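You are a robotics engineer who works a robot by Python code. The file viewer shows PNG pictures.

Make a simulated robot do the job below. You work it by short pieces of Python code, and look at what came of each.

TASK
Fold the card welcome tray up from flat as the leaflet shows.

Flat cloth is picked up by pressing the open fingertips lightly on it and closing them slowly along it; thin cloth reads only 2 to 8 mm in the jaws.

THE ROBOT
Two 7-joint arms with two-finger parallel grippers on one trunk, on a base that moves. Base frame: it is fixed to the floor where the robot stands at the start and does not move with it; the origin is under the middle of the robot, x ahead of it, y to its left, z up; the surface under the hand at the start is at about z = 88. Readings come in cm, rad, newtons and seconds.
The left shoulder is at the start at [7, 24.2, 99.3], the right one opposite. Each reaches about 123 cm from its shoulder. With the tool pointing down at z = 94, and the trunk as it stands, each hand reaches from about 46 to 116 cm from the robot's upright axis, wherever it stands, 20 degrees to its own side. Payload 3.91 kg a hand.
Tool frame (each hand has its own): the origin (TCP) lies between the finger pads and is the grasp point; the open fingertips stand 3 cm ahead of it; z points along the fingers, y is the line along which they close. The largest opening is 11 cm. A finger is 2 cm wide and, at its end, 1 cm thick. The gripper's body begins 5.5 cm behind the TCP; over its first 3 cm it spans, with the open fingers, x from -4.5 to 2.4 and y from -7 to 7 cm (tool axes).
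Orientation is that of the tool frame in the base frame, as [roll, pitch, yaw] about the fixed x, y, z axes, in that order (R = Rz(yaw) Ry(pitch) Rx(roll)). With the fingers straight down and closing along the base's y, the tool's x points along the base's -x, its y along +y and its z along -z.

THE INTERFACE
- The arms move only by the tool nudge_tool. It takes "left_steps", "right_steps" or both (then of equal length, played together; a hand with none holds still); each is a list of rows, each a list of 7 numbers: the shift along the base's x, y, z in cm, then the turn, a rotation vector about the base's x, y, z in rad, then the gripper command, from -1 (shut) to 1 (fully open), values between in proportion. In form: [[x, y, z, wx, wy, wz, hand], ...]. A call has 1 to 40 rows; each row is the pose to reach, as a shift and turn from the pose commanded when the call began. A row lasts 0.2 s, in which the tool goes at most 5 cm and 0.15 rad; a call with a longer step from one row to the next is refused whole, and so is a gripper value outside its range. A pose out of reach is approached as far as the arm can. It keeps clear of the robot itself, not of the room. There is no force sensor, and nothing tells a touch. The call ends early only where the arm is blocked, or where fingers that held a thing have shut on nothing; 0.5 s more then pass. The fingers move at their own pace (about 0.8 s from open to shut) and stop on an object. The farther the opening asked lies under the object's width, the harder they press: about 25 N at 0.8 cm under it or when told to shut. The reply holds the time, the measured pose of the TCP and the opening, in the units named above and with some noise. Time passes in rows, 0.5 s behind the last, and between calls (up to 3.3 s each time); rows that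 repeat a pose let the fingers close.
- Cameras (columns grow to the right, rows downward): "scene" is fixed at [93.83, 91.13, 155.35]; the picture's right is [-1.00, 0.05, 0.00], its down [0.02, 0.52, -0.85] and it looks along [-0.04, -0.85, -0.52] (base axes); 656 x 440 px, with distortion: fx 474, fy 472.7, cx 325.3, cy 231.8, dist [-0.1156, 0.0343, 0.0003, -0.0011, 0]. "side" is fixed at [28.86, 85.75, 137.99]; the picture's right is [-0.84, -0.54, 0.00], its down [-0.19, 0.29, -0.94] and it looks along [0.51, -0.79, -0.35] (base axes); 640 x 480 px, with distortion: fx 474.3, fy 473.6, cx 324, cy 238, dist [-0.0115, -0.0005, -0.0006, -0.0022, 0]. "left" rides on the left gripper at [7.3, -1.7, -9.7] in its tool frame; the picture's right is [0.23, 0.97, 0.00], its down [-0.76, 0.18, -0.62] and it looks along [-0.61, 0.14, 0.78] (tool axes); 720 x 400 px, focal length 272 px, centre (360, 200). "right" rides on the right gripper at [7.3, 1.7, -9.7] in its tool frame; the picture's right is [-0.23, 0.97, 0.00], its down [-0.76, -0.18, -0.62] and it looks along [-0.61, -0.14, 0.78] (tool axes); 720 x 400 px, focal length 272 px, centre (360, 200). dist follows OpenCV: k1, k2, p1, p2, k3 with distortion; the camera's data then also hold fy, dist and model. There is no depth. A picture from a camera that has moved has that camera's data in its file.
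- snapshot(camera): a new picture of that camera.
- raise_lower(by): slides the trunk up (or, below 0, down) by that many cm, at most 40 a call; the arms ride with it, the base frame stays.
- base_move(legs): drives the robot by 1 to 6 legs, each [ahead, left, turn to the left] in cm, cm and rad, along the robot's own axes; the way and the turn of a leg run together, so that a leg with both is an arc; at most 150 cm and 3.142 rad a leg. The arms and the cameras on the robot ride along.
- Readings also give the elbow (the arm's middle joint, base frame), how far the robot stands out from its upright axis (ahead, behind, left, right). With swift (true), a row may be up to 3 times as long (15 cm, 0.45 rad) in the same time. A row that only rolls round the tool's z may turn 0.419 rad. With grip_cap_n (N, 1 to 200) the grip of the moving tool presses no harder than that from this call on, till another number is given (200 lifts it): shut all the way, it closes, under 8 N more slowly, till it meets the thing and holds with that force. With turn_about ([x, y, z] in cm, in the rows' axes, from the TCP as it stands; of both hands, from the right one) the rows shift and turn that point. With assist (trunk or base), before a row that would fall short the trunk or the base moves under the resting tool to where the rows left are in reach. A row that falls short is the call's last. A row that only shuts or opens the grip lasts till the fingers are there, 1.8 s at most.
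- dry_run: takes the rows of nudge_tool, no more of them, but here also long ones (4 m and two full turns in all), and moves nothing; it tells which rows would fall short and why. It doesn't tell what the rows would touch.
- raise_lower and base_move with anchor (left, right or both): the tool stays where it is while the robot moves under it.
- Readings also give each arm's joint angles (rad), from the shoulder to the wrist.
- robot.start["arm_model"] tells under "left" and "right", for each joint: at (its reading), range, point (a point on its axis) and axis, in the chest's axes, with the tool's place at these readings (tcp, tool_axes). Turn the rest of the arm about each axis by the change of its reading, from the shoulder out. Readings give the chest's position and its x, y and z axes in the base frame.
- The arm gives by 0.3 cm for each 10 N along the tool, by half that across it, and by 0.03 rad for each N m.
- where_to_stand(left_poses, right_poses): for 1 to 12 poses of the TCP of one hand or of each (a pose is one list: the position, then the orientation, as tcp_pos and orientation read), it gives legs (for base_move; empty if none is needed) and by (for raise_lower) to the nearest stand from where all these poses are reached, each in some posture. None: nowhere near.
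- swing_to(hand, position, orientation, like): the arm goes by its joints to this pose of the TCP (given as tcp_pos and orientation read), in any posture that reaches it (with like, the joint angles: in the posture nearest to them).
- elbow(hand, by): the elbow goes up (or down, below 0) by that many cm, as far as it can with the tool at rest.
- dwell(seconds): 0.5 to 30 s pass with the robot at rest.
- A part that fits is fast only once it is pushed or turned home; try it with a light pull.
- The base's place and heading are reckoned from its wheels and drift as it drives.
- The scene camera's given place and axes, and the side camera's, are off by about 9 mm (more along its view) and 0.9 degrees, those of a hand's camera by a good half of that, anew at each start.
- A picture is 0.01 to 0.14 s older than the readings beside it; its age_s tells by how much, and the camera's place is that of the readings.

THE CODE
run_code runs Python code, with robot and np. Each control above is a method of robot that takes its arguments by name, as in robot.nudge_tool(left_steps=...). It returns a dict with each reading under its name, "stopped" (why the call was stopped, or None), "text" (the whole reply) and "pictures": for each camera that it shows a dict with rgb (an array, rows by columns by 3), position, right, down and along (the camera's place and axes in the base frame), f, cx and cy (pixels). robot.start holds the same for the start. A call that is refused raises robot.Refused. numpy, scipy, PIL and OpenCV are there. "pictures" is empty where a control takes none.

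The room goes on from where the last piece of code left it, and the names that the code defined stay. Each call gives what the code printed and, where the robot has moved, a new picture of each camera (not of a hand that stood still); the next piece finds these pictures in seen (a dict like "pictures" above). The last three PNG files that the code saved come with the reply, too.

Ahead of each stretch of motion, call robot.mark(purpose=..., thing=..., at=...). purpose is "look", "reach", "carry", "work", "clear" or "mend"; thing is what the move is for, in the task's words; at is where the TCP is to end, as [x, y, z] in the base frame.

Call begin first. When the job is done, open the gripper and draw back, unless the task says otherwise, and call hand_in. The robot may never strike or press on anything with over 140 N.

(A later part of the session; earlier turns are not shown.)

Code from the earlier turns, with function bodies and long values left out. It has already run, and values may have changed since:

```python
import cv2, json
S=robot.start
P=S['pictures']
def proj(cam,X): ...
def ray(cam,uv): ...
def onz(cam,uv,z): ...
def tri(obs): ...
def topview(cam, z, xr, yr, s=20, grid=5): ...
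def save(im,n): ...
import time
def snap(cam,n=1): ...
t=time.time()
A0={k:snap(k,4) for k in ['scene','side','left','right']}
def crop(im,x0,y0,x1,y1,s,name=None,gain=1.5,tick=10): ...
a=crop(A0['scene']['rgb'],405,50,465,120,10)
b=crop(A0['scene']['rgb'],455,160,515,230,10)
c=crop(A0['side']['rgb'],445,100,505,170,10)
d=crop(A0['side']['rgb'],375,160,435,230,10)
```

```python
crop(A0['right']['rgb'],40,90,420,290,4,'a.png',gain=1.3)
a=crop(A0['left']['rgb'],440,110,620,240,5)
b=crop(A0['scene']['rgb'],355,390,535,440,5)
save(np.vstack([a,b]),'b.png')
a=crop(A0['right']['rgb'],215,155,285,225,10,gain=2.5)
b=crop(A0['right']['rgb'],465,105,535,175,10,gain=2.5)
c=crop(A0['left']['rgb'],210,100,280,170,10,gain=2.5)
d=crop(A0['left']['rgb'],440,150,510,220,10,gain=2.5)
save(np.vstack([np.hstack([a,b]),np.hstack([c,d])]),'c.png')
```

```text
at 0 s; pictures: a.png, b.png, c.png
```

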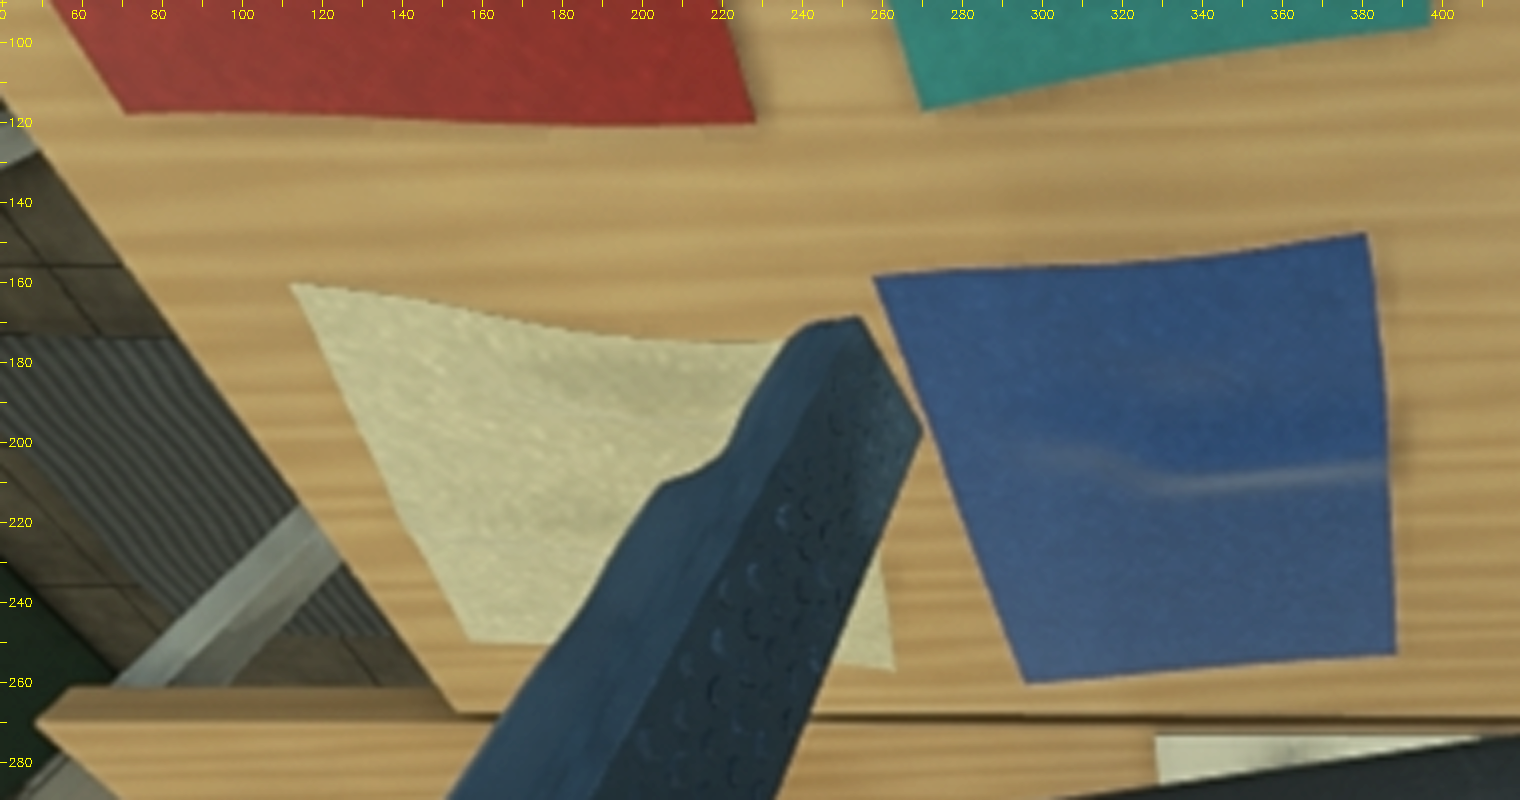

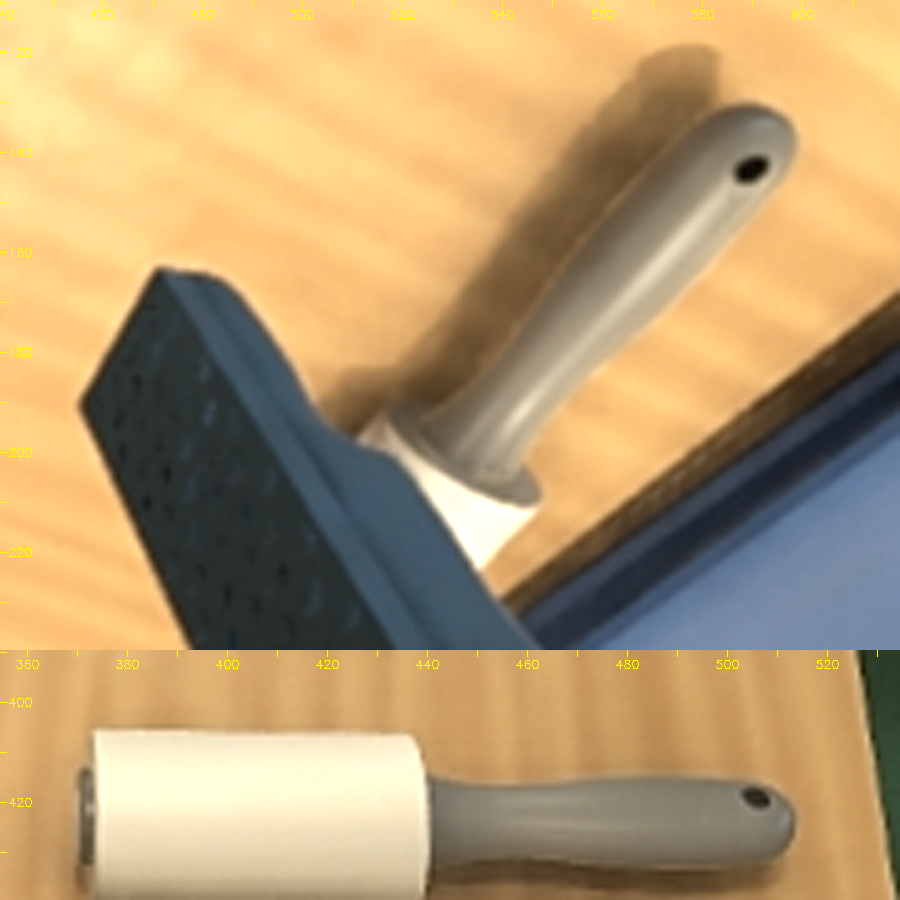

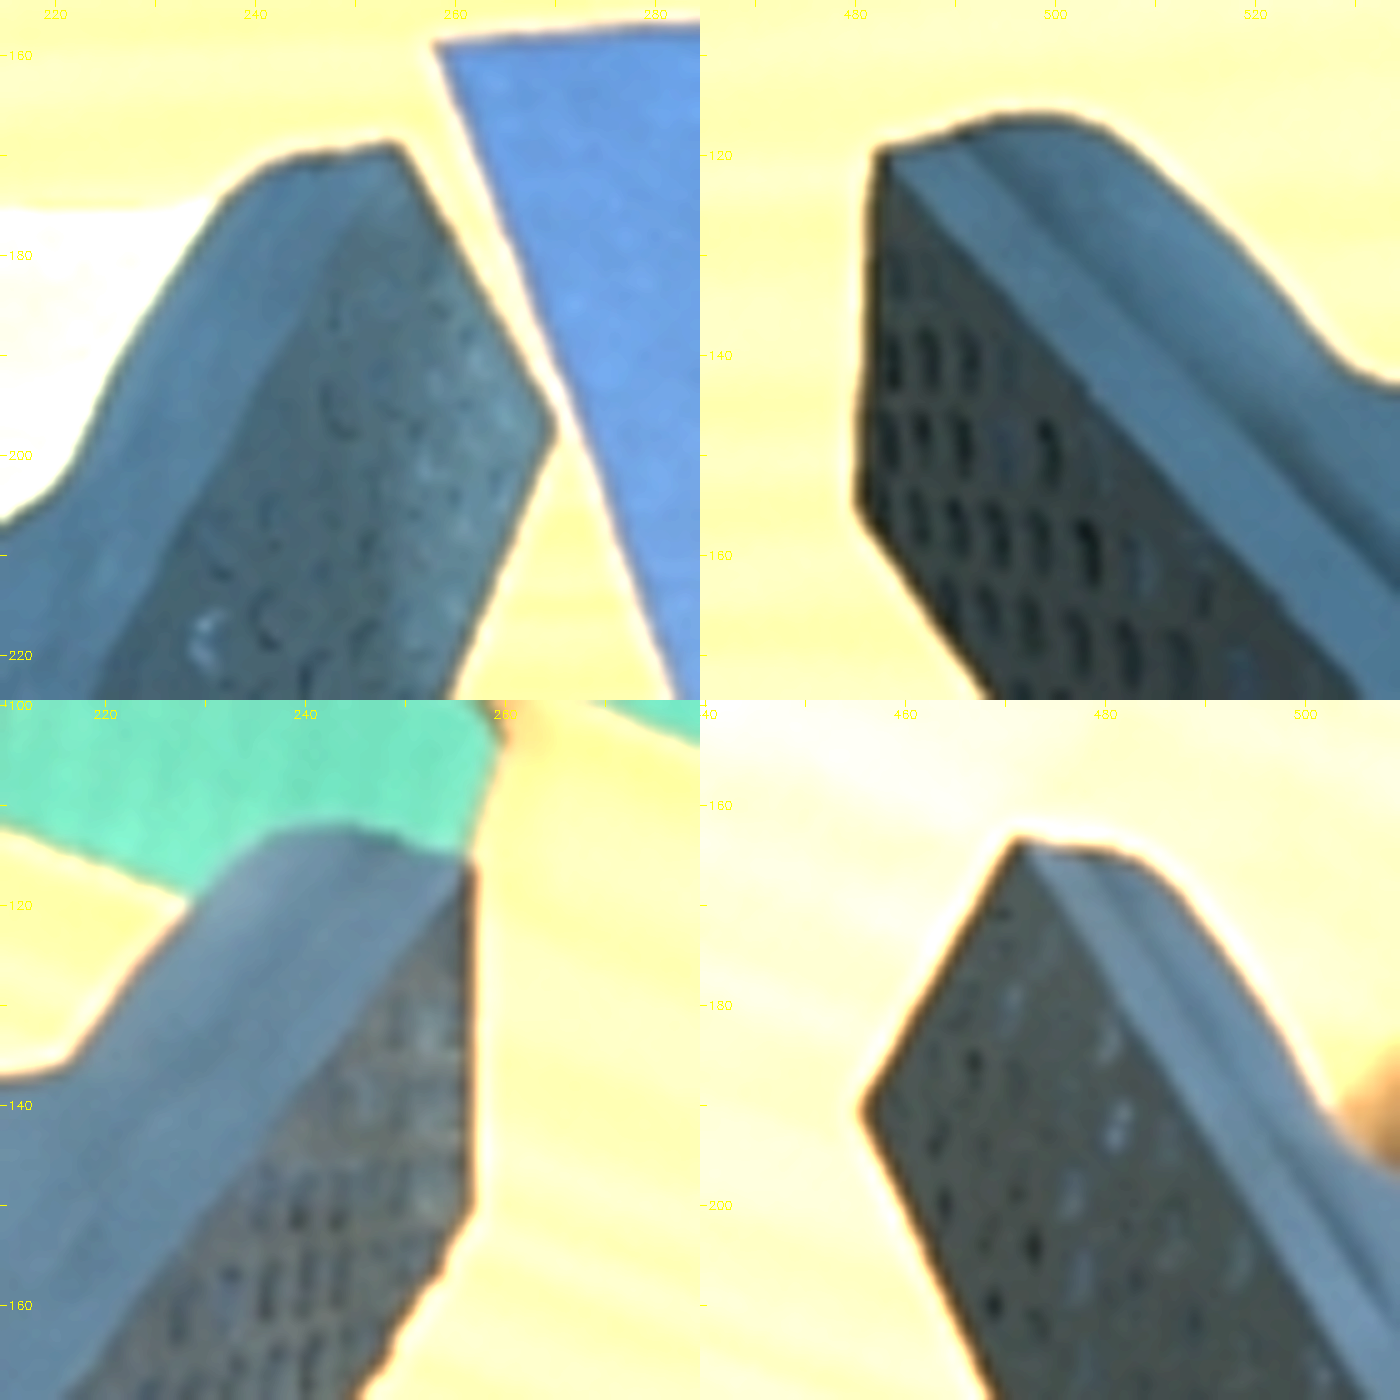

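```python
from scipy.spatial.transform import Rotation as Rot
from scipy.optimize import least_squares
def C(x0,y0,s): return lambda X,Y:(x0+X/s-.5,y0+Y/s-.5)
OBS=[] # (camname, camdict, pointname or xyz, uv, sigma)
def add(cn,cam,c,d,sig=0.5):
    for k,v in d.items(): OBS.append((cn,cam,k,c(*v),sig))
add('scene',A0['scene'],C(390,190,10),dict(iwF=(281,944),iwN=(833,1015),tabF=(398,960),tabN=(718,1003),sLF=(415,661),sLN=(709,699),sRF=(434,246),sRN=(691,273),cLF=(269,657),cLN=(849,731),cRF=(315,236),cRN=(811,279),wFL=(64,636),wFR=(135,210),wNL=(1066,752),eLF1=(70,728),eLF2=(115,790),eLN1=(1059,848),eLN2=(1008,897),eRN2=(915,187),eRN1=(972,238),eRF1=(160,143)))
add('side',A0['side'],C(355,240,8),dict(iwF=(33,592),iwN=(398,773),tabF=(96,626),tabN=(308,733),sLF=(386,483),sLN=(594,573),sRF=(793,273),sRN=(997,345),cLF=(284,450),cLN=(692,629),cRF=(706,239),cRN=(1101,379),wFL=(152,391),wFR=(590,192),wNL=(868,700),eLN1=(775,742),eLN2=(668,764),eRN2=(1308,352),eRN1=(1310,394)))
add('left',A0['left'],C(170,0,8),dict(iwF=(1046,910),iwN=(1356,145),tabF=(1113,781),tabN=(1292,340),sLF=(349,388),cLF=(337,617),wFL=(285,903)))
add('right',A0['right'],C(560,0,8),dict(iwF=(1112,270),tabF=(1241,102),cLF=(381,311),wFL=(214,639),eLF1=(443,614),eLF2=(627,536)))
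add('right',A0['right'],C(360,0,8),dict(cRF=(698,277),wFR=(631,612),eRF1=(432,584),tFL=(301,772)))
add('scene',A0['scene'],C(270,115,7),dict(crFR=(329,119),crNR=(736,167),crNL=(627,333),crFL=(184,275),bFR=(121,328),bNR=(686,353),bNL=(676,560),bFL=(49,537),rFR=(879,163),rFL=(838,339),tFR=(835,393),tFL=(876,598),tNL=(1471,631)))
add('side',A0['side'],C(365,185,6),dict(crFR=(402,79),crNR=(694,159),crNL=(445,235),bNR=(470,259),bNL=(268,366),rFR=(833,178),rFL=(616,271),tFR=(557,304),tFL=(396,423),tNL=(935,574)))
add('right',A0['right'],C(40,90,4),dict(crNR=(290,283),crFR=(470,641),crFL=(895,670),bNR=(873,276),bNL=(1367,232),bFL=(1397,654),bFR=(1026,685),rFR=(125,114),rFL=(757,123),tFR=(923,111)))
add('left',A0['left'],C(440,110,5),dict(hole=(751,169)))
add('scene',A0['scene'],C(355,390,5),dict(hole=(756,148)))
def Rrpy(o): return Rot.from_euler('xyz',o).as_matrix()
def toolpt(r,h,p): return np.array(r[h+'_tcp_pos'])+Rrpy(r[h+'_orientation'])@np.array(p,float)
def addk(cn,cam,X,uv,sig): OBS.append((cn,cam,np.array(X),uv,sig))
addk('scene',A0['scene'],toolpt(S,'right',(0,-5.5,3)),C(405,50,10)(171,432),.6)
addk('scene',A0['scene'],toolpt(S,'right',(0,6.0,3)),C(405,50,10)(273,569),.8)
addk('scene',A0['scene'],toolpt(S,'left',(0,-5.5,3)),C(455,160,10)(176,339),.6)
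addk('scene',A0['scene'],toolpt(S,'left',(0,6.0,3)),C(455,160,10)(380,660),.8)
addk('side',A0['side'],toolpt(S,'right',(0,6.0,3)),C(445,100,10)(193,548),.8)
addk('side',A0['side'],toolpt(S,'right',(0,-5.5,3)),C(445,100,10)(329,479),.6)
addk('side',A0['side'],toolpt(S,'left',(0,-5.5,3)),C(375,160,10)(242,573),.6)
for h,lst in dict(right=[((1,-5.5,3),C(215,155,10)(400,143)),((-1,-5.5,3),C(215,155,10)(558,430)),((1,5.5,3),C(465,105,10)(175,150)),((-1,5.5,3),C(465,105,10)(153,510))],
   left=[((1,-5.5,3),C(210,100,10)(474,158)),((-1,-5.5,3),C(210,100,10)(476,508)),((1,5.5,3),C(440,150,10)(317,136)),((-1,5.5,3),C(440,150,10)(158,410))]).items():
    for p,uv in lst: addk(h,A0[h],toolpt(S,h,p),uv,2.0)
CN=['scene','side','left','right']
def corr(cam,d):
    c=dict(cam);M=np.stack([cam['right'],cam['down'],cam['along']],1)
    U,_,Vt=np.linalg.svd(M);M=U@Vt
    c['position']=cam['position']+M@d[:3]
    M2=M@Rot.from_rotvec(d[3:6]).as_matrix()
    c['right'],c['down'],c['along']=M2.T
    return c
def BA(extra=None):
    names=sorted({o[2] for o in OBS if isinstance(o[2],str)})
    names=[n for n in names if sum(1 for o in OBS if isinstance(o[2],str) and o[2]==n)>1]
    X0=[tri([(o[1],o[3]) for o in OBS if isinstance(o[2],str) and o[2]==n])[0] for n in names]
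    use=[o for o in OBS if not isinstance(o[2],str) or o[2] in names]
    def res(p):
        D={c:p[6*i:6*i+6] for i,c in enumerate(CN)};X=dict(zip(names,p[24:].reshape(-1,3)))
        cache={};r=[]
        for cn,cam,k,uv,s in use:
            if id(cam) not in cache: cache[id(cam)]=corr(cam,D[cn])
            r+=list((proj(cache[id(cam)],X[k] if isinstance(k,str) else k)[0]-uv)/s)
        for c in CN:
            f=1 if c in('scene','side') else .55
            r+=list(D[c][:3]/(np.array([.6,.6,1.0])*f))+list(D[c][3:]/(0.011*f))
        if extra: r+=extra(X)
        return np.array(r)
    so=least_squares(res,np.r_[np.zeros(24),np.ravel(X0)],loss='soft_l1')
    p=so.x
    return {c:p[6*i:6*i+6] for i,c in enumerate(CN)},dict(zip(names,p[24:].reshape(-1,3))),so,use
D,X,so,use=BA()
np.set_printoptions(precision=3,suppress=True,linewidth=150)
for c in CN: print(c,D[c])
for n in X: print(n,X[n])
r=so.fun[:2*len(use)].reshape(-1,2)
print(np.sqrt((r**2).mean()))
for o,e in zip(use,r):
    if np.abs(e).max()>1.3: print(o[0],o[2],e)
```

```text
scene [-0.294 -0.106  2.268 -0.017 -0.008 -0.007]
side [-0.404 -0.172 -0.229 -0.006 -0.001  0.001]
left [-0.408  0.137  0.264 -0.     0.003 -0.007]
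right [-0.337 -0.175  1.131 -0.002  0.007  0.002]
bFL [104.074 -37.41   88.03 ]
bFR [101.686 -58.863  88.098]
bNL [ 77.414 -34.353  88.108]
bNR [ 74.68  -55.23   88.024]
cLF [68.572 -2.838 88.17 ]
cLN [55.303  0.682 88.22 ]
cRF [ 63.343 -23.234  88.112]
cRN [ 50.12  -19.873  88.27 ]
crFL [ 98.802 -65.751  87.935]
crFR [ 91.039 -87.759  87.831]
crNL [ 77.227 -58.146  87.973]
crNR [ 69.284 -79.332  88.138]
eLF1 [73.925 -0.218 88.148]
eLF2 [73.229  2.388 88.238]
eLN1 [51.627  5.132 88.286]
eLN2 [53.551  7.206 88.234]
eRF1 [ 66.891 -27.946  88.392]
eRN1 [ 44.701 -22.277  88.168]
eRN2 [ 45.38  -25.293  88.11 ]
hole [64.381 46.009 91.487]
iwF [70.541  8.337 88.383]
iwN [58.886 11.342 88.383]
rFL [ 67.284 -56.302  88.386]
rFR [ 61.538 -79.474  88.302]
sLF [65.197 -2.289 88.351]
sLN [58.436 -0.488 88.381]
sRF [ 60.197 -22.064  88.292]
sRN [ 53.354 -20.414  88.27 ]
tFL [ 69.581 -30.602  88.254]
tFR [ 68.32  -49.939  88.371]
tNL [ 45.239 -27.084  88.292]
tabF [68.285  9.071 88.348]
tabN [61.389 10.899 88.438]
wFL [73.461 -4.086 88.185]
wFR [ 68.154 -24.584  88.239]
wNL [50.329  1.807 88.286]
0.458849924433731
scene tabF [-1.458  0.793]
scene eLN1 [ 0.141 -1.955]
side wFR [-2.135  0.107]
left tabF [-1.31   1.097]
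right tabF [ 0.166 -2.265]
side crNR [1.45  0.226]
scene [ 62.331   9.335 111.471] [1.39  0.203]
scene [ 62.338  20.835 111.49 ] [-0.188 -1.415]
at 0 s; pictures: none, as the robot has not moved
```

```python
CAM=lambda n,p: corr(p,D[n])
sc=CAM('scene',A0['scene']);sd=CAM('side',A0['side'])
# table front edge
for uv in [(498,230),(508.5,290),(527,392)]: print(onz(sc,uv,88))
for uv in [C(355,240,8)(1400,422),C(355,240,8)(812,838)]: print(onz(sd,uv,88))
print('roller',onz(sc,(374,406),92.5),onz(sc,(438,406),92.5))
th0=np.radians(-14.25)
def frame(th): return np.array([np.cos(th),np.sin(th),0]),np.array([-np.sin(th),np.cos(th),0])
eu,ev=frame(th0);ez=np.array([0,0,1.])
c0=np.mean([X[k] for k in('cLF','cLN','cRF','cRN')],0)
for k in X:
    if k[0] in 'cesiw' and not k.startswith('cr') or k.startswith('tab'): print(k,np.round([(X[k]-c0)@eu,(X[k]-c0)@ev,X[k][2]],2))
def Rxz(x,z):
    z=np.array(z,float);z/=np.linalg.norm(z);x=np.array(x,float);x=x-z*(x@z);x/=np.linalg.norm(x)
    return np.stack([x,np.cross(z,x),z],1)
def rv(a,ang): return Rot.from_rotvec(np.array(a,float)*np.radians(ang)).as_matrix()
def rpy(R): return Rot.from_matrix(R).as_euler('xyz')
def pose(p,R): return [float(a) for a in list(p)+list(rpy(R))]
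c1=c0+16*ev
Lp=[pose(c1+6.7*eu+5*ev+3*ez,Rxz(ev,-ez)),pose(c1-6.7*eu+5*ev+3*ez,Rxz(ev,-ez)),pose(c1+5*eu+5*ev+5*ez,rv(ev,-30)@Rxz(ev,-ez)),pose(c1-5*eu+5*ev+5*ez,rv(ev,30)@Rxz(ev,-ez)),pose(c1+11*ev+5*ez,Rxz(-eu,-ez))]
Rp=[pose(c0-5*ev+3*ez,Rxz(-ev,-ez)),pose(c1-5*ev+3*ez,rv(eu,20)@Rxz(-ev,-ez)),pose(c1-11*ev+5*ez,Rxz(-eu,-ez))]
print(robot.where_to_stand(left_poses=Lp,right_poses=Rp))
```

```text
[ 44.34  -13.812  88.   ]
[50.514 10.879 88.   ]
[57.03  38.457 88.   ]
[ 42.147 -22.122  88.   ]
[49.646  8.142 88.   ]
roller [84.706 43.14  92.5  ] [74.72 43.65 92.5 ]
cLF [ 6.87 10.49 88.17]
cLN [-6.86 10.64 88.22]
cRF [  6.82 -10.57  88.11]
cRN [ -6.82 -10.56  88.27]
eLF1 [11.41 14.35 88.15]
eLF2 [10.09 16.7  88.24]
eLN1 [-11.52  14.04  88.29]
eLN2 [-10.16  16.53  88.23]
eRF1 [ 11.42 -14.26  88.39]
eRN1 [-11.49 -14.23  88.17]
eRN2 [-10.09 -16.98  88.11]
iwF [ 6.02 21.81 88.38]
iwN [-6.01 21.85 88.38]
sLF [ 3.46 10.19 88.35]
sLN [-3.54 10.27 88.38]
sRF [  3.48 -10.21  88.29]
sRN [ -3.56 -10.29  88.27]
tabF [ 3.66 21.96 88.35]
tabN [-3.48 22.04 88.44]
wFL [11.91 10.48 88.19]
wFR [ 11.81 -10.69  88.24]
wNL [-11.96  10.5   88.29]
{'stopped': None, 'text': 'legs: []\nby: 0.0', 'legs': [], 'by': 0.0, 'pictures': {}}
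at 0 s; pictures: scene, side
```

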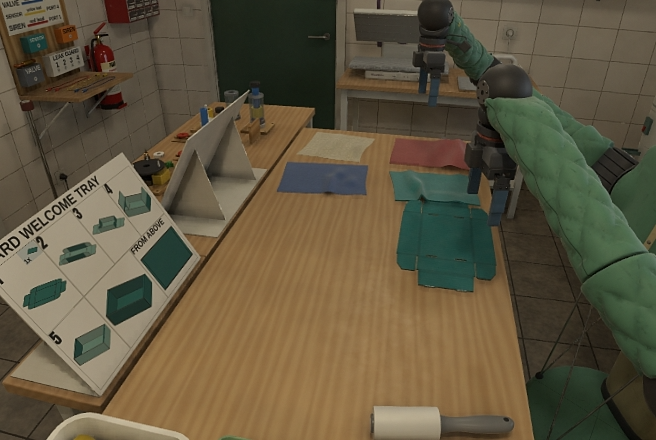

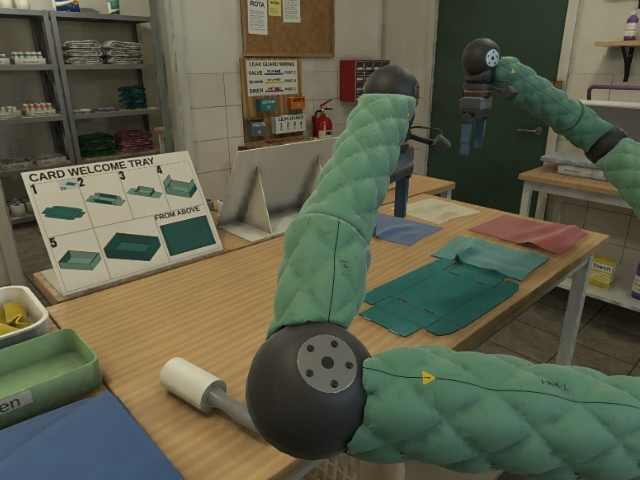

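```python
AM=S['arm_model']
def fk(h,q,chest=None,cax=None,full=False):
    m=AM[h];R=np.eye(3);t=np.zeros(3);pts=[]
    for i in range(7):
        a=np.array(m['axis'][i]);a=a/np.linalg.norm(a);p=np.array(m['point'][i])
        pts.append(R@p+t)
        Ri=Rot.from_rotvec(a*(q[i]-m['at'][i])).as_matrix()
        t=t+R@(p-Ri@p);R=R@Ri
    chest=np.array(S['chest position']) if chest is None else np.array(chest)
    Cx=np.array(S['chest axes'] if cax is None else cax).T
    P_=chest+Cx@(R@np.array(m['tcp'])+t);R_=Cx@R@np.array(m['tool_axes']).T
    if full: return P_,R_,[chest+Cx@p for p in pts]
    return P_,R_
print(fk('left',S['left_joint angles']),S['left_tcp_pos'])
def ik(h,p,R,dz=0,q0=None):
    rng=np.array(AM[h]['range']);q0=np.array(AM[h]['at']) if q0 is None else np.array(q0)
    ch=np.array(S['chest position'])+[0,0,dz]
    def f(q):
        P_,R_=fk(h,q,ch)
        m=np.minimum(q-rng[:,0],rng[:,1]-q)
        return np.r_[(P_-p),30*Rot.from_matrix(R_@R.T).as_rotvec(),0.3*np.exp(-m/0.3),0.02*(q-q0)]
    s=least_squares(f,q0);q=s.x
    return q,np.minimum(q-rng[:,0],rng[:,1]-q).min(),fk(h,q,ch,full=True)[2][3]
for dz in (0,15,30):
    print('dz',dz)
    for h,L in(('left',Lp),('right',Rp)):
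        for p in L:
            q,m,e=ik(h,np.array(p[:3]),Rrpy(p[3:]),dz);print(h,q.round(2),round(m,2),e.round(0))
```

```text
(array([ 61.431,  15.016, 114.971]), array([[-1.   ,  0.   ,  0.007],
       [ 0.   ,  1.   ,  0.001],
       [-0.007,  0.001, -1.   ]])) [62.34, 14.83, 114.48]
dz 0
left [ 1.46  0.6  -1.23  1.9  -1.57  1.87 -3.65] -0.65 [54. 52. 96.]
left [ 1.28  0.66 -1.    2.2  -1.53  2.02 -3.47] -0.47 [50. 55. 89.]
left [ 2.52  0.44 -2.47  2.16 -1.6   0.66 -3.37] -0.37 [ 39.  45. 138.]
left [ 1.24  0.53 -0.96  1.95 -1.09  2.26 -3.32] -0.32 [53. 49. 86.]
left [ 2.05  0.78 -1.89  2.04 -1.26  1.45 -2.2 ] 0.48 [ 44.  60. 117.]
right [ 1.52  0.86 -1.27  2.22 -1.44  1.8  -3.09] -0.09 [ 45. -63.  98.]
right [ 1.49  0.66 -1.28  2.13 -1.54  1.47 -3.  ] 0.0 [ 52. -55.  97.]
right [ 2.06  0.65 -1.86  2.11 -1.23  1.39 -1.52] 0.4 [ 47. -54. 120.]
dz 15
left [ 1.65  0.63 -1.74  1.92 -1.57  1.43 -3.65] -0.65 [ 53.  53. 117.]
left [ 1.76  0.75 -1.88  2.23 -1.57  1.35 -3.49] -0.49 [ 49.  58. 121.]
left [ 2.31  0.36 -2.55  2.17 -2.05  0.6  -2.99] 0.01 [ 47.  41. 146.]
left [ 1.    0.54 -0.96  1.96 -1.39  2.25 -3.46] -0.46 [49. 49. 90.]
left [ 1.77  0.79 -1.85  2.07 -1.51  1.38 -2.14] 0.45 [ 47.  60. 121.]
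right [ 1.77  0.87 -1.89  2.25 -1.57  1.36 -3.1 ] -0.1 [ 44. -63. 121.]
right [ 1.81  0.64 -1.96  2.15 -1.59  0.92 -2.98] 0.02 [ 51. -54. 124.]
right [ 1.78  0.66 -1.86  2.14 -1.51  1.35 -1.44] 0.37 [ 51. -54. 123.]
dz 30
left [ 1.77  0.49 -2.2   1.86 -1.57  1.01 -3.62] -0.62 [ 56.  47. 137.]
left [ 2.03  0.36 -2.57  2.16 -1.61  0.67 -3.37] -0.37 [ 54.  42. 149.]
left [ 1.95  0.43 -2.47  2.1  -2.36  0.77 -2.89] 0.1 [ 55.  45. 145.]
left [ 1.    0.61 -1.24  1.9  -1.56  1.99 -3.63] -0.63 [ 47.  52. 105.]
left [ 1.48  0.78 -1.81  2.01 -1.76  1.33 -2.13] 0.5 [ 48.  60. 125.]
right [ 1.83  0.7  -2.31  2.17 -1.74  0.99 -3.01] -0.01 [ 49. -57. 138.]
right [ 1.79  0.5  -2.26  2.07 -1.8   0.63 -2.85] 0.16 [ 55. -48. 138.]
right [ 1.49  0.65 -1.84  2.09 -1.78  1.33 -1.42] 0.43 [ 52. -54. 125.]
at 0 s; pictures: none, as the robot has not moved
```

```python
def draw(cam,pts,box,s,lines=None,gain=1.6,col=(255,0,0)):
    x0,y0,x1,y1=box
    im=crop(cam['rgb'],x0,y0,x1,y1,s,gain=gain)
    f=lambda P_:[(int(round((u-x0+.5)*s)),int(round((v-y0+.5)*s))) for u,v in np.clip(proj(cam,P_),-5000,5000)]
    if pts is not None and len(pts):
        for q in f(pts): cv2.circle(im,q,2,col,-1)
    for L in lines or []:
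        L=np.array(L)
        for a,b in zip(L[:-1],L[1:]):
            T=np.linspace(a,b,12);T=T[(T-cam['position'])@cam['along']>1.5]
            if len(T)>1:
                q=f(T)
                for i in range(len(q)-1): cv2.line(im,q[i],q[i+1],col,1,cv2.LINE_AA)
    return im
def gl(h):
    return [[toolpt(S,h,p) for p in L] for L in ([(0,0,3),(0,0,-19)],[(-4.5,-7,-5.5),(2.4,-7,-5.5),(2.4,7,-5.5),(-4.5,7,-5.5),(-4.5,-7,-5.5)],[(0,0,-9.7),(7.3,1.7 if h=='right' else -1.7,-9.7)])]
a=draw(sd,None,(440,30,540,165),7,gl('right'),gain=2)
b=draw(sd,None,(370,85,470,220),7,gl('left'),gain=2)
save(np.hstack([a,b]),'a.png')
a=draw(sc,None,(395,0,495,135),7,gl('right'),gain=2)
b=draw(sc,None,(455,95,555,230),7,gl('left'),gain=2)
save(np.hstack([a,b]),'b.png')
# finger profile from the hand camera: side face lies in tool x=+1
cr=CAM('right',A0['right']);Rt=Rrpy(S['right_orientation']);pt=np.array(S['right_tcp_pos'])
ys=np.arange(4,10,0.01);zs=np.arange(-6,4,0.01);ZZ,YY=np.meshgrid(zs,ys,indexing='ij')
uv=proj(cr,pt+np.stack([np.ones(YY.size),YY.ravel(),ZZ.ravel()],1)@Rt.T).astype(np.float32)
im=cv2.remap(cr['rgb'],uv[:,0].reshape(YY.shape),uv[:,1].reshape(YY.shape),cv2.INTER_CUBIC);im=np.clip(im*2.,0,255).astype(np.uint8)
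for y in range(4,10):
    for z in range(-6,4): cv2.drawMarker(im,((y-4)*100+50,(z+6)*100),(255,0,0),cv2.MARKER_CROSS,8)
save(im,'c.png')
```

```text
at 0 s; pictures: a.png, b.png, c.png
```

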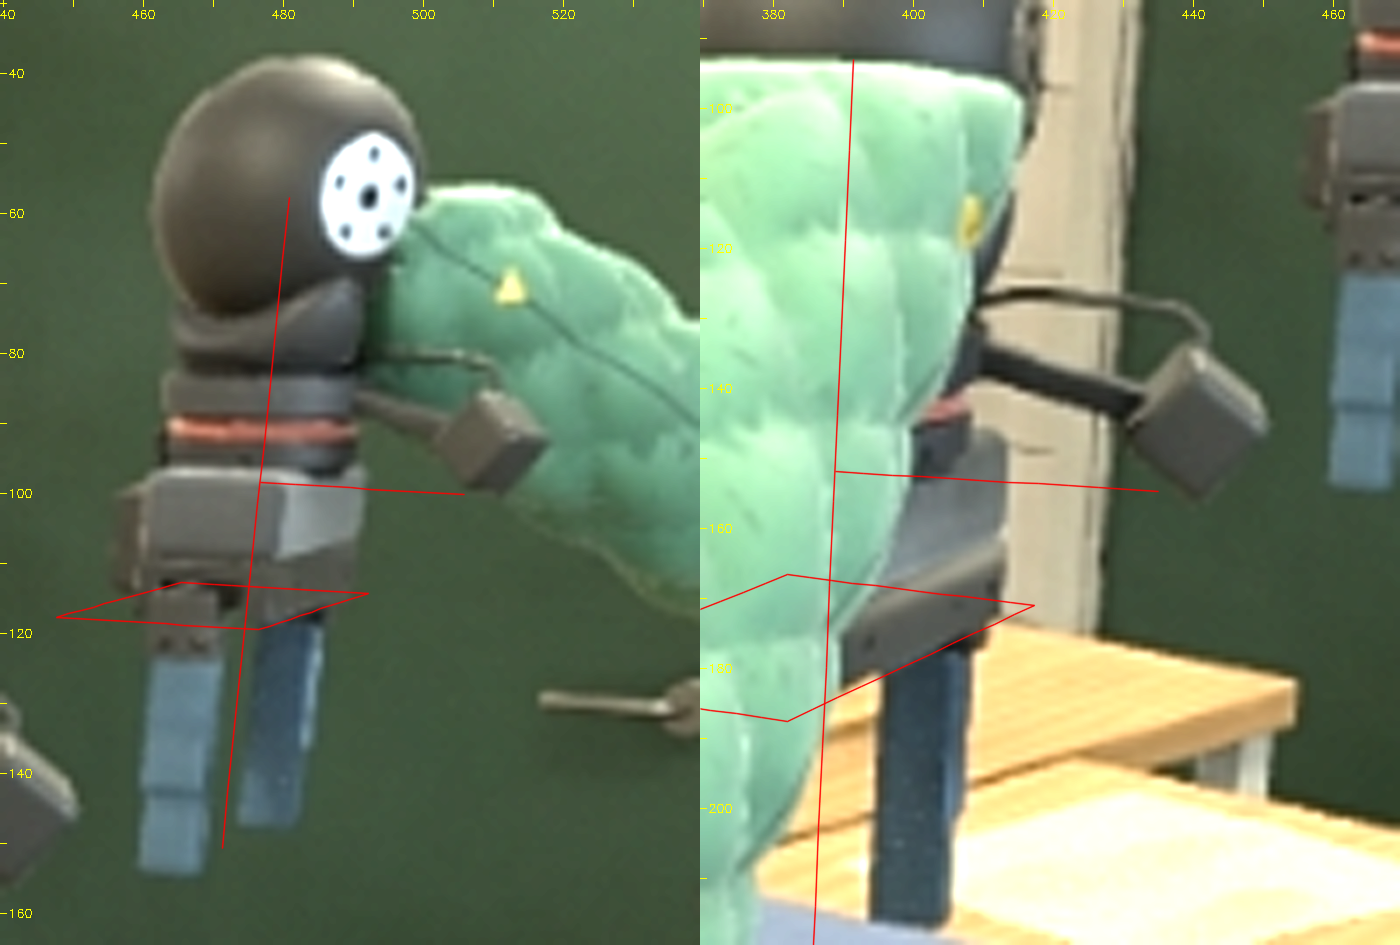

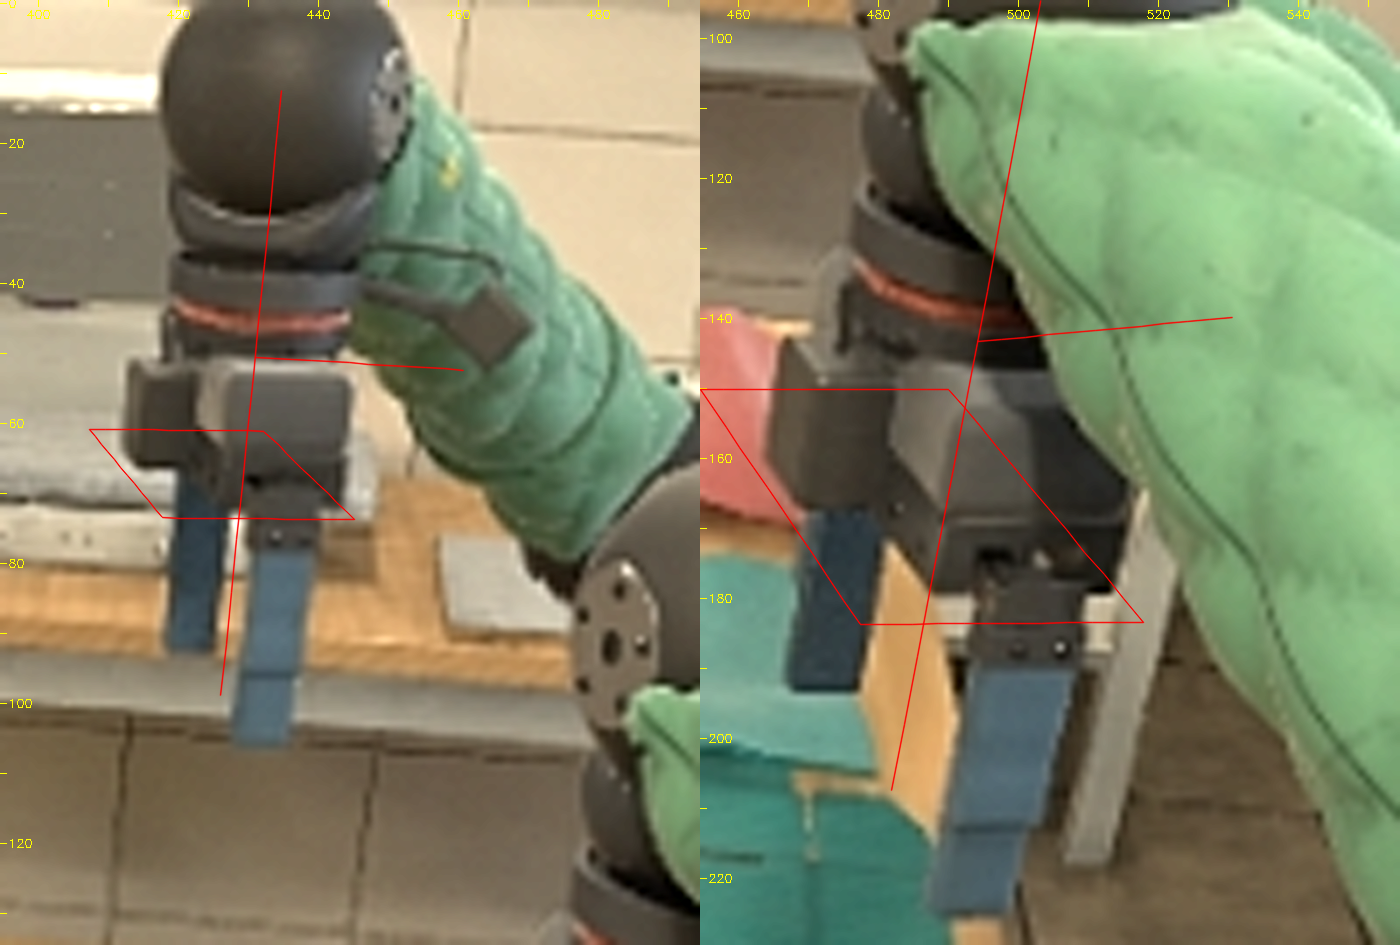

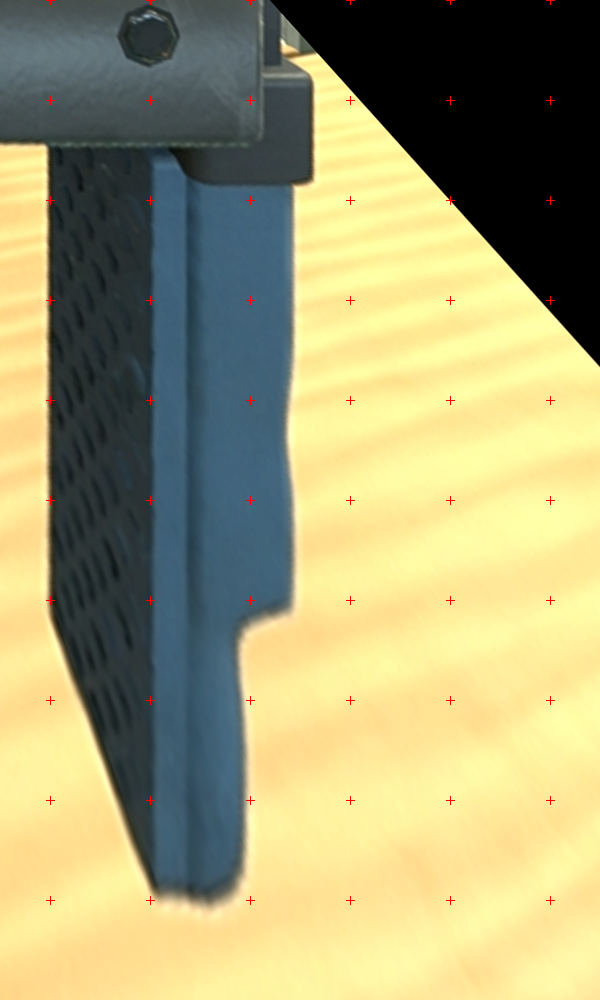

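```python
from scipy.spatial.transform import Slerp
CMD={h:dict(p=np.array(S[h+'_tcp_pos'],float),R=Rrpy(S[h+'_orientation']),w=11.0) for h in('left','right')}
LAST=S;LOG=[]
def dense(h,wps,v=3.0,om=0.13,dw=3.0):
    """wps: list of (p,R,w[,v]); returns a function s->pose, and the length in rows"""
    K=[(CMD[h]['p'],CMD[h]['R'],CMD[h]['w'])];T=[0.]
    for w in wps:
        p,R,g=w[:3];p=K[-1][0] if p is None else np.array(p,float);R=K[-1][1] if R is None else R;g=K[-1][2] if g is None else g
        vv=w[3] if len(w)>3 else v
        d=max(np.linalg.norm(p-K[-1][0])/vv,np.linalg.norm(Rot.from_matrix(R@K[-1][1].T).as_rotvec())/om,abs(g-K[-1][2])/dw,1e-3)
        K.append((p,R,g));T.append(T[-1]+d)
    T=np.array(T);sl=Slerp(T,Rot.from_matrix([k[1] for k in K]));Pp=np.array([k[0] for k in K]);G=[k[2] for k in K]
    def f(t):
        t=min(max(t,0),T[-1])
        return np.array([np.interp(t,T,Pp[:,i]) for i in range(3)]),sl(t).as_matrix(),float(np.interp(t,T,G))
    return f,T[-1]
def sample(h,wps,n=None,**k):
    f,T=dense(h,wps,**k);n=n or int(np.ceil(T))
    return [f(T*(i+1)/n) for i in range(n)]
def torows(h,L):
    return [[float(a) for a in np.r_[p-CMD[h]['p'],Rot.from_matrix(R@CMD[h]['R'].T).as_rotvec(),np.clip(2*w/11-1,-1,1)]] for p,R,w in L]
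def report(r):
    for h in('left','right'):
        e=np.array(r[h+'_tcp_pos'])-CMD[h]['p'];er=Rot.from_matrix(Rrpy(r[h+'_orientation'])@CMD[h]['R'].T).as_rotvec()
        print(h,r[h+'_tcp_pos'],'err(u,v,z)',np.round([e@eu,e@ev,e[2]],2),'rot',np.round([er@eu,er@ev,er[2]],3),'w',r[h+'_gripper_width'],'q',np.round(r[h+'_joint angles'],2),'elb',np.round(r[h+'_elbow']))
    print('t',r['time'],'stopped',r['stopped'])
def play(left=None,right=None,dry=False,**kw):
    global LAST
    Ls={h:list(L) for h,L in(('left',left),('right',right)) if L}
    n=max(len(L) for L in Ls.values())
    for h in Ls: Ls[h]+=[Ls[h][-1]]*(n-len(Ls[h]))
    if dry:
        idx=np.unique(np.linspace(0,n-1,min(n,40)).round().astype(int))
        r=robot.dry_run(**{h+'_steps':torows(h,[L[i] for i in idx]) for h,L in Ls.items()});print(n,'rows;',r['text']);return r
    for i in range(0,n,40):
        r=robot.nudge_tool(**{h+'_steps':torows(h,L[i:i+40]) for h,L in Ls.items()},**kw)
        for h,L in Ls.items():
            p,R,w=L[i:i+40][-1];CMD[h]=dict(p=p,R=R,w=w)
        LAST=r;LOG.append({k:v for k,v in r.items() if k!='pictures'})
        if r['stopped']: print(r['text']);break
    report(r);return r
def tip(P_,R,off): return np.array(P_,float)-R@np.array(off,float)
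def mark(purpose,thing,at): robot.mark(purpose=purpose,thing=thing,at=[float(a) for a in at])
def holdR(side,yaw=25,tilt=20):
    x=rv(ez,side*yaw)@(side*ev)     # camera outward, turned a little to the robot
    a=np.radians(tilt)
    return Rxz(x,-ez*np.cos(a)-x*np.sin(a))
RH=holdR(-1);print(RH)
ZT=88.0
def B(c,u,v,z): return np.array([c[0],c[1],ZT])+u*eu+v*ev+z*ez
tgt=tip(B(c0,0,-6,3.5),RH,(1,0,3))
mark('reach','card welcome tray',tgt)
r=robot.raise_lower(by=12,anchor='both');report(r);print(r['chest position'])
L=sample('right',[(tgt+4*ez,RH,3.5),(tgt,RH,3.5,2)],v=3.5)
play(right=L,dry=True)
```

```text
[[-0.595 -0.774  0.216]
 [-0.728  0.633  0.265]
 [-0.342  0.    -0.94 ]]
left [62.41, 14.79, 114.29] err(u,v,z) [ 0.08 -0.02 -0.19] rot [0. 0. 0.] w 11.0 q [ 1.68  0.78 -1.23  2.07 -1.3   1.9  -1.8 ] elb [ 47.  60. 117.]
right [62.4, -34.65, 119.95] err(u,v,z) [-0.15 -0.18 -0.05] rot [ 0.002  0.    -0.   ] w 10.99 q [ 2.03  1.11 -1.54  2.01 -1.19  1.87 -2.18] elb [ 31. -71. 123.]
t 2.2 stopped None
[0.91, -0.11, 111.05]
10 rows; every row is in reach
at 2 s; pictures: scene, side
```

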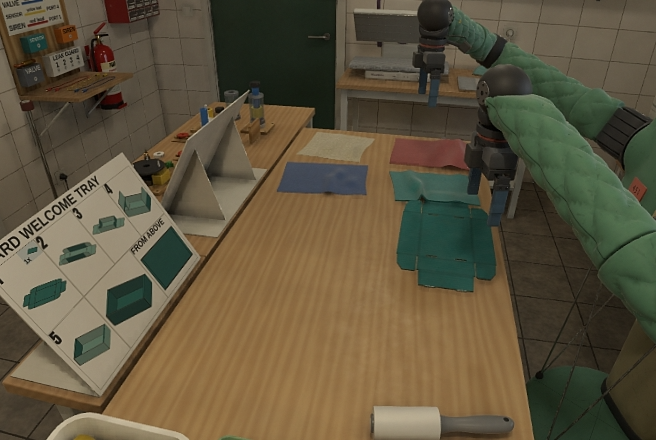

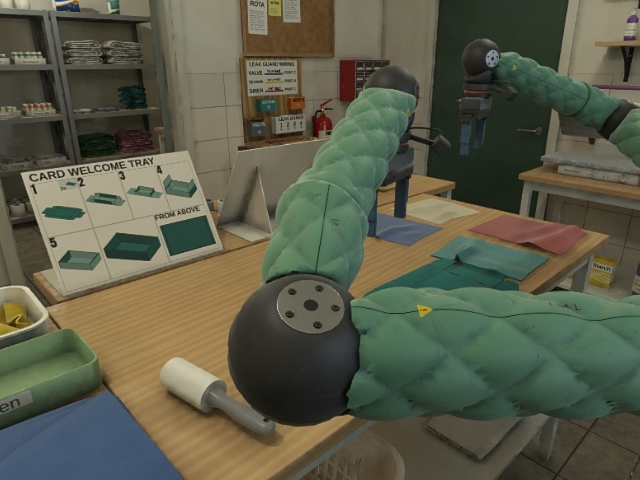

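```python
def sync(h,r=None):
    r=r or LAST
    CMD[h]['p']=np.array(r[h+'_tcp_pos'],float);CMD[h]['R']=Rrpy(r[h+'_orientation'])
LAST=r
sync('left');sync('right')
L=sample('right',[(tgt+4*ez,RH,3.5),(tgt,RH,3.5,2)],v=3.5)
r1=play(right=L)
```

```text
left [62.39, 14.83, 114.34] err(u,v,z) [-0.03  0.03  0.05] rot [0. 0. 0.] w 11.0 q [ 1.68  0.78 -1.23  2.07 -1.3   1.9  -1.8 ] elb [ 47.  60. 117.]
right [57.73, -16.92, 95.2] err(u,v,z) [-0.14  0.25  0.54] rot [-0.001 -0.004 -0.004] w 3.48 q [ 1.66  1.05 -1.61  2.38 -1.69  1.25 -2.67] elb [ 37. -70. 114.]
t 5.3 stopped None
at 5 s; pictures: scene, right, side
```

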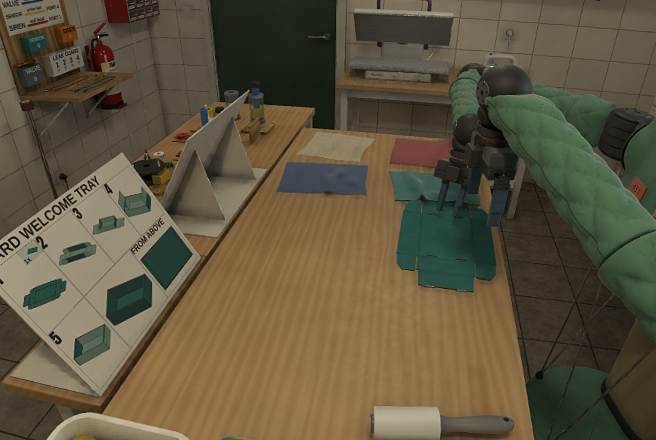

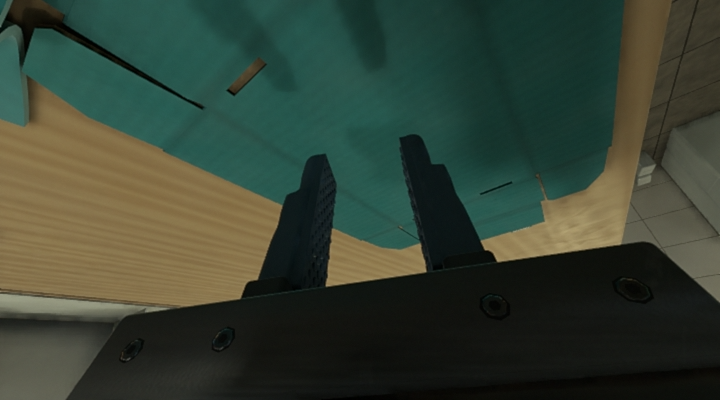

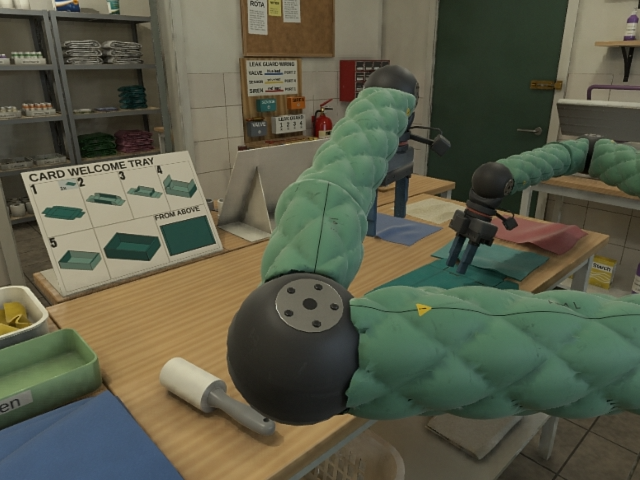

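```python
def camM(c): 
    M=np.stack([c['right'],c['down'],c['along']],1);U,_,Vt=np.linalg.svd(M);return U@Vt
HC={}
for h in('left','right'):
    Rt=Rrpy(S[h+'_orientation']);HC[h]=(Rt.T@(P[h]['position']-S[h+'_tcp_pos']),Rt.T@camM(P[h]))
    print(h,HC[h][0])
Rt=Rrpy(r1['right_orientation'])
print(r1['pictures'].keys())
if 'right' in r1['pictures']: print(Rt.T@(r1['pictures']['right']['position']-r1['right_tcp_pos']))
def tcp_from(h,c):
    R=camM(c)@HC[h][1].T;return c['position']-R@HC[h][0],R
print(tcp_from('right',seen['right'])[0],CMD['right']['p'],r1['chest position'],r1['chest axes'])
def snap(cam,n=3):
    acc=0;ps=[]
    for i in range(n):
        p=robot.snapshot(camera=cam)['pictures'][cam];acc=acc+p['rgb'].astype(float);ps.append(p)
    p=dict(p);p['rgb']=(acc/n+0.5).astype(np.uint8)
    p['all']=np.array([q['position'] for q in ps])
    for k in('position','right','down','along'): p[k]=np.mean([q[k] for q in ps],0)
    return p
R1=snap('right',4);print(R1['all'],tcp_from('right',R1)[0])
crop(R1['rgb'],0,0,300,170,5,'a.png',gain=2)
crop(R1['rgb'],340,120,640,270,5,'b.png',gain=2)
```

```text
left [ 7.198 -1.599 -9.618]
right [ 7.41   1.673 -9.743]
dict_keys([])
[ 57.93  -16.906  94.937] [ 57.803 -17.198  94.661] [0.95, -0.13, 111.32] [[1.0, 0.0, -0.0086], [0.0, 1.0, 0.0007], [0.0086, -0.0007, 1.0]]
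[[ 50.07 -23.75 101.57]
 [ 50.07 -23.75 101.57]
 [ 50.07 -23.75 101.57]
 [ 50.07 -23.75 101.57]] [ 57.93  -16.906  94.937]
at 5 s; pictures: a.png, b.png
```

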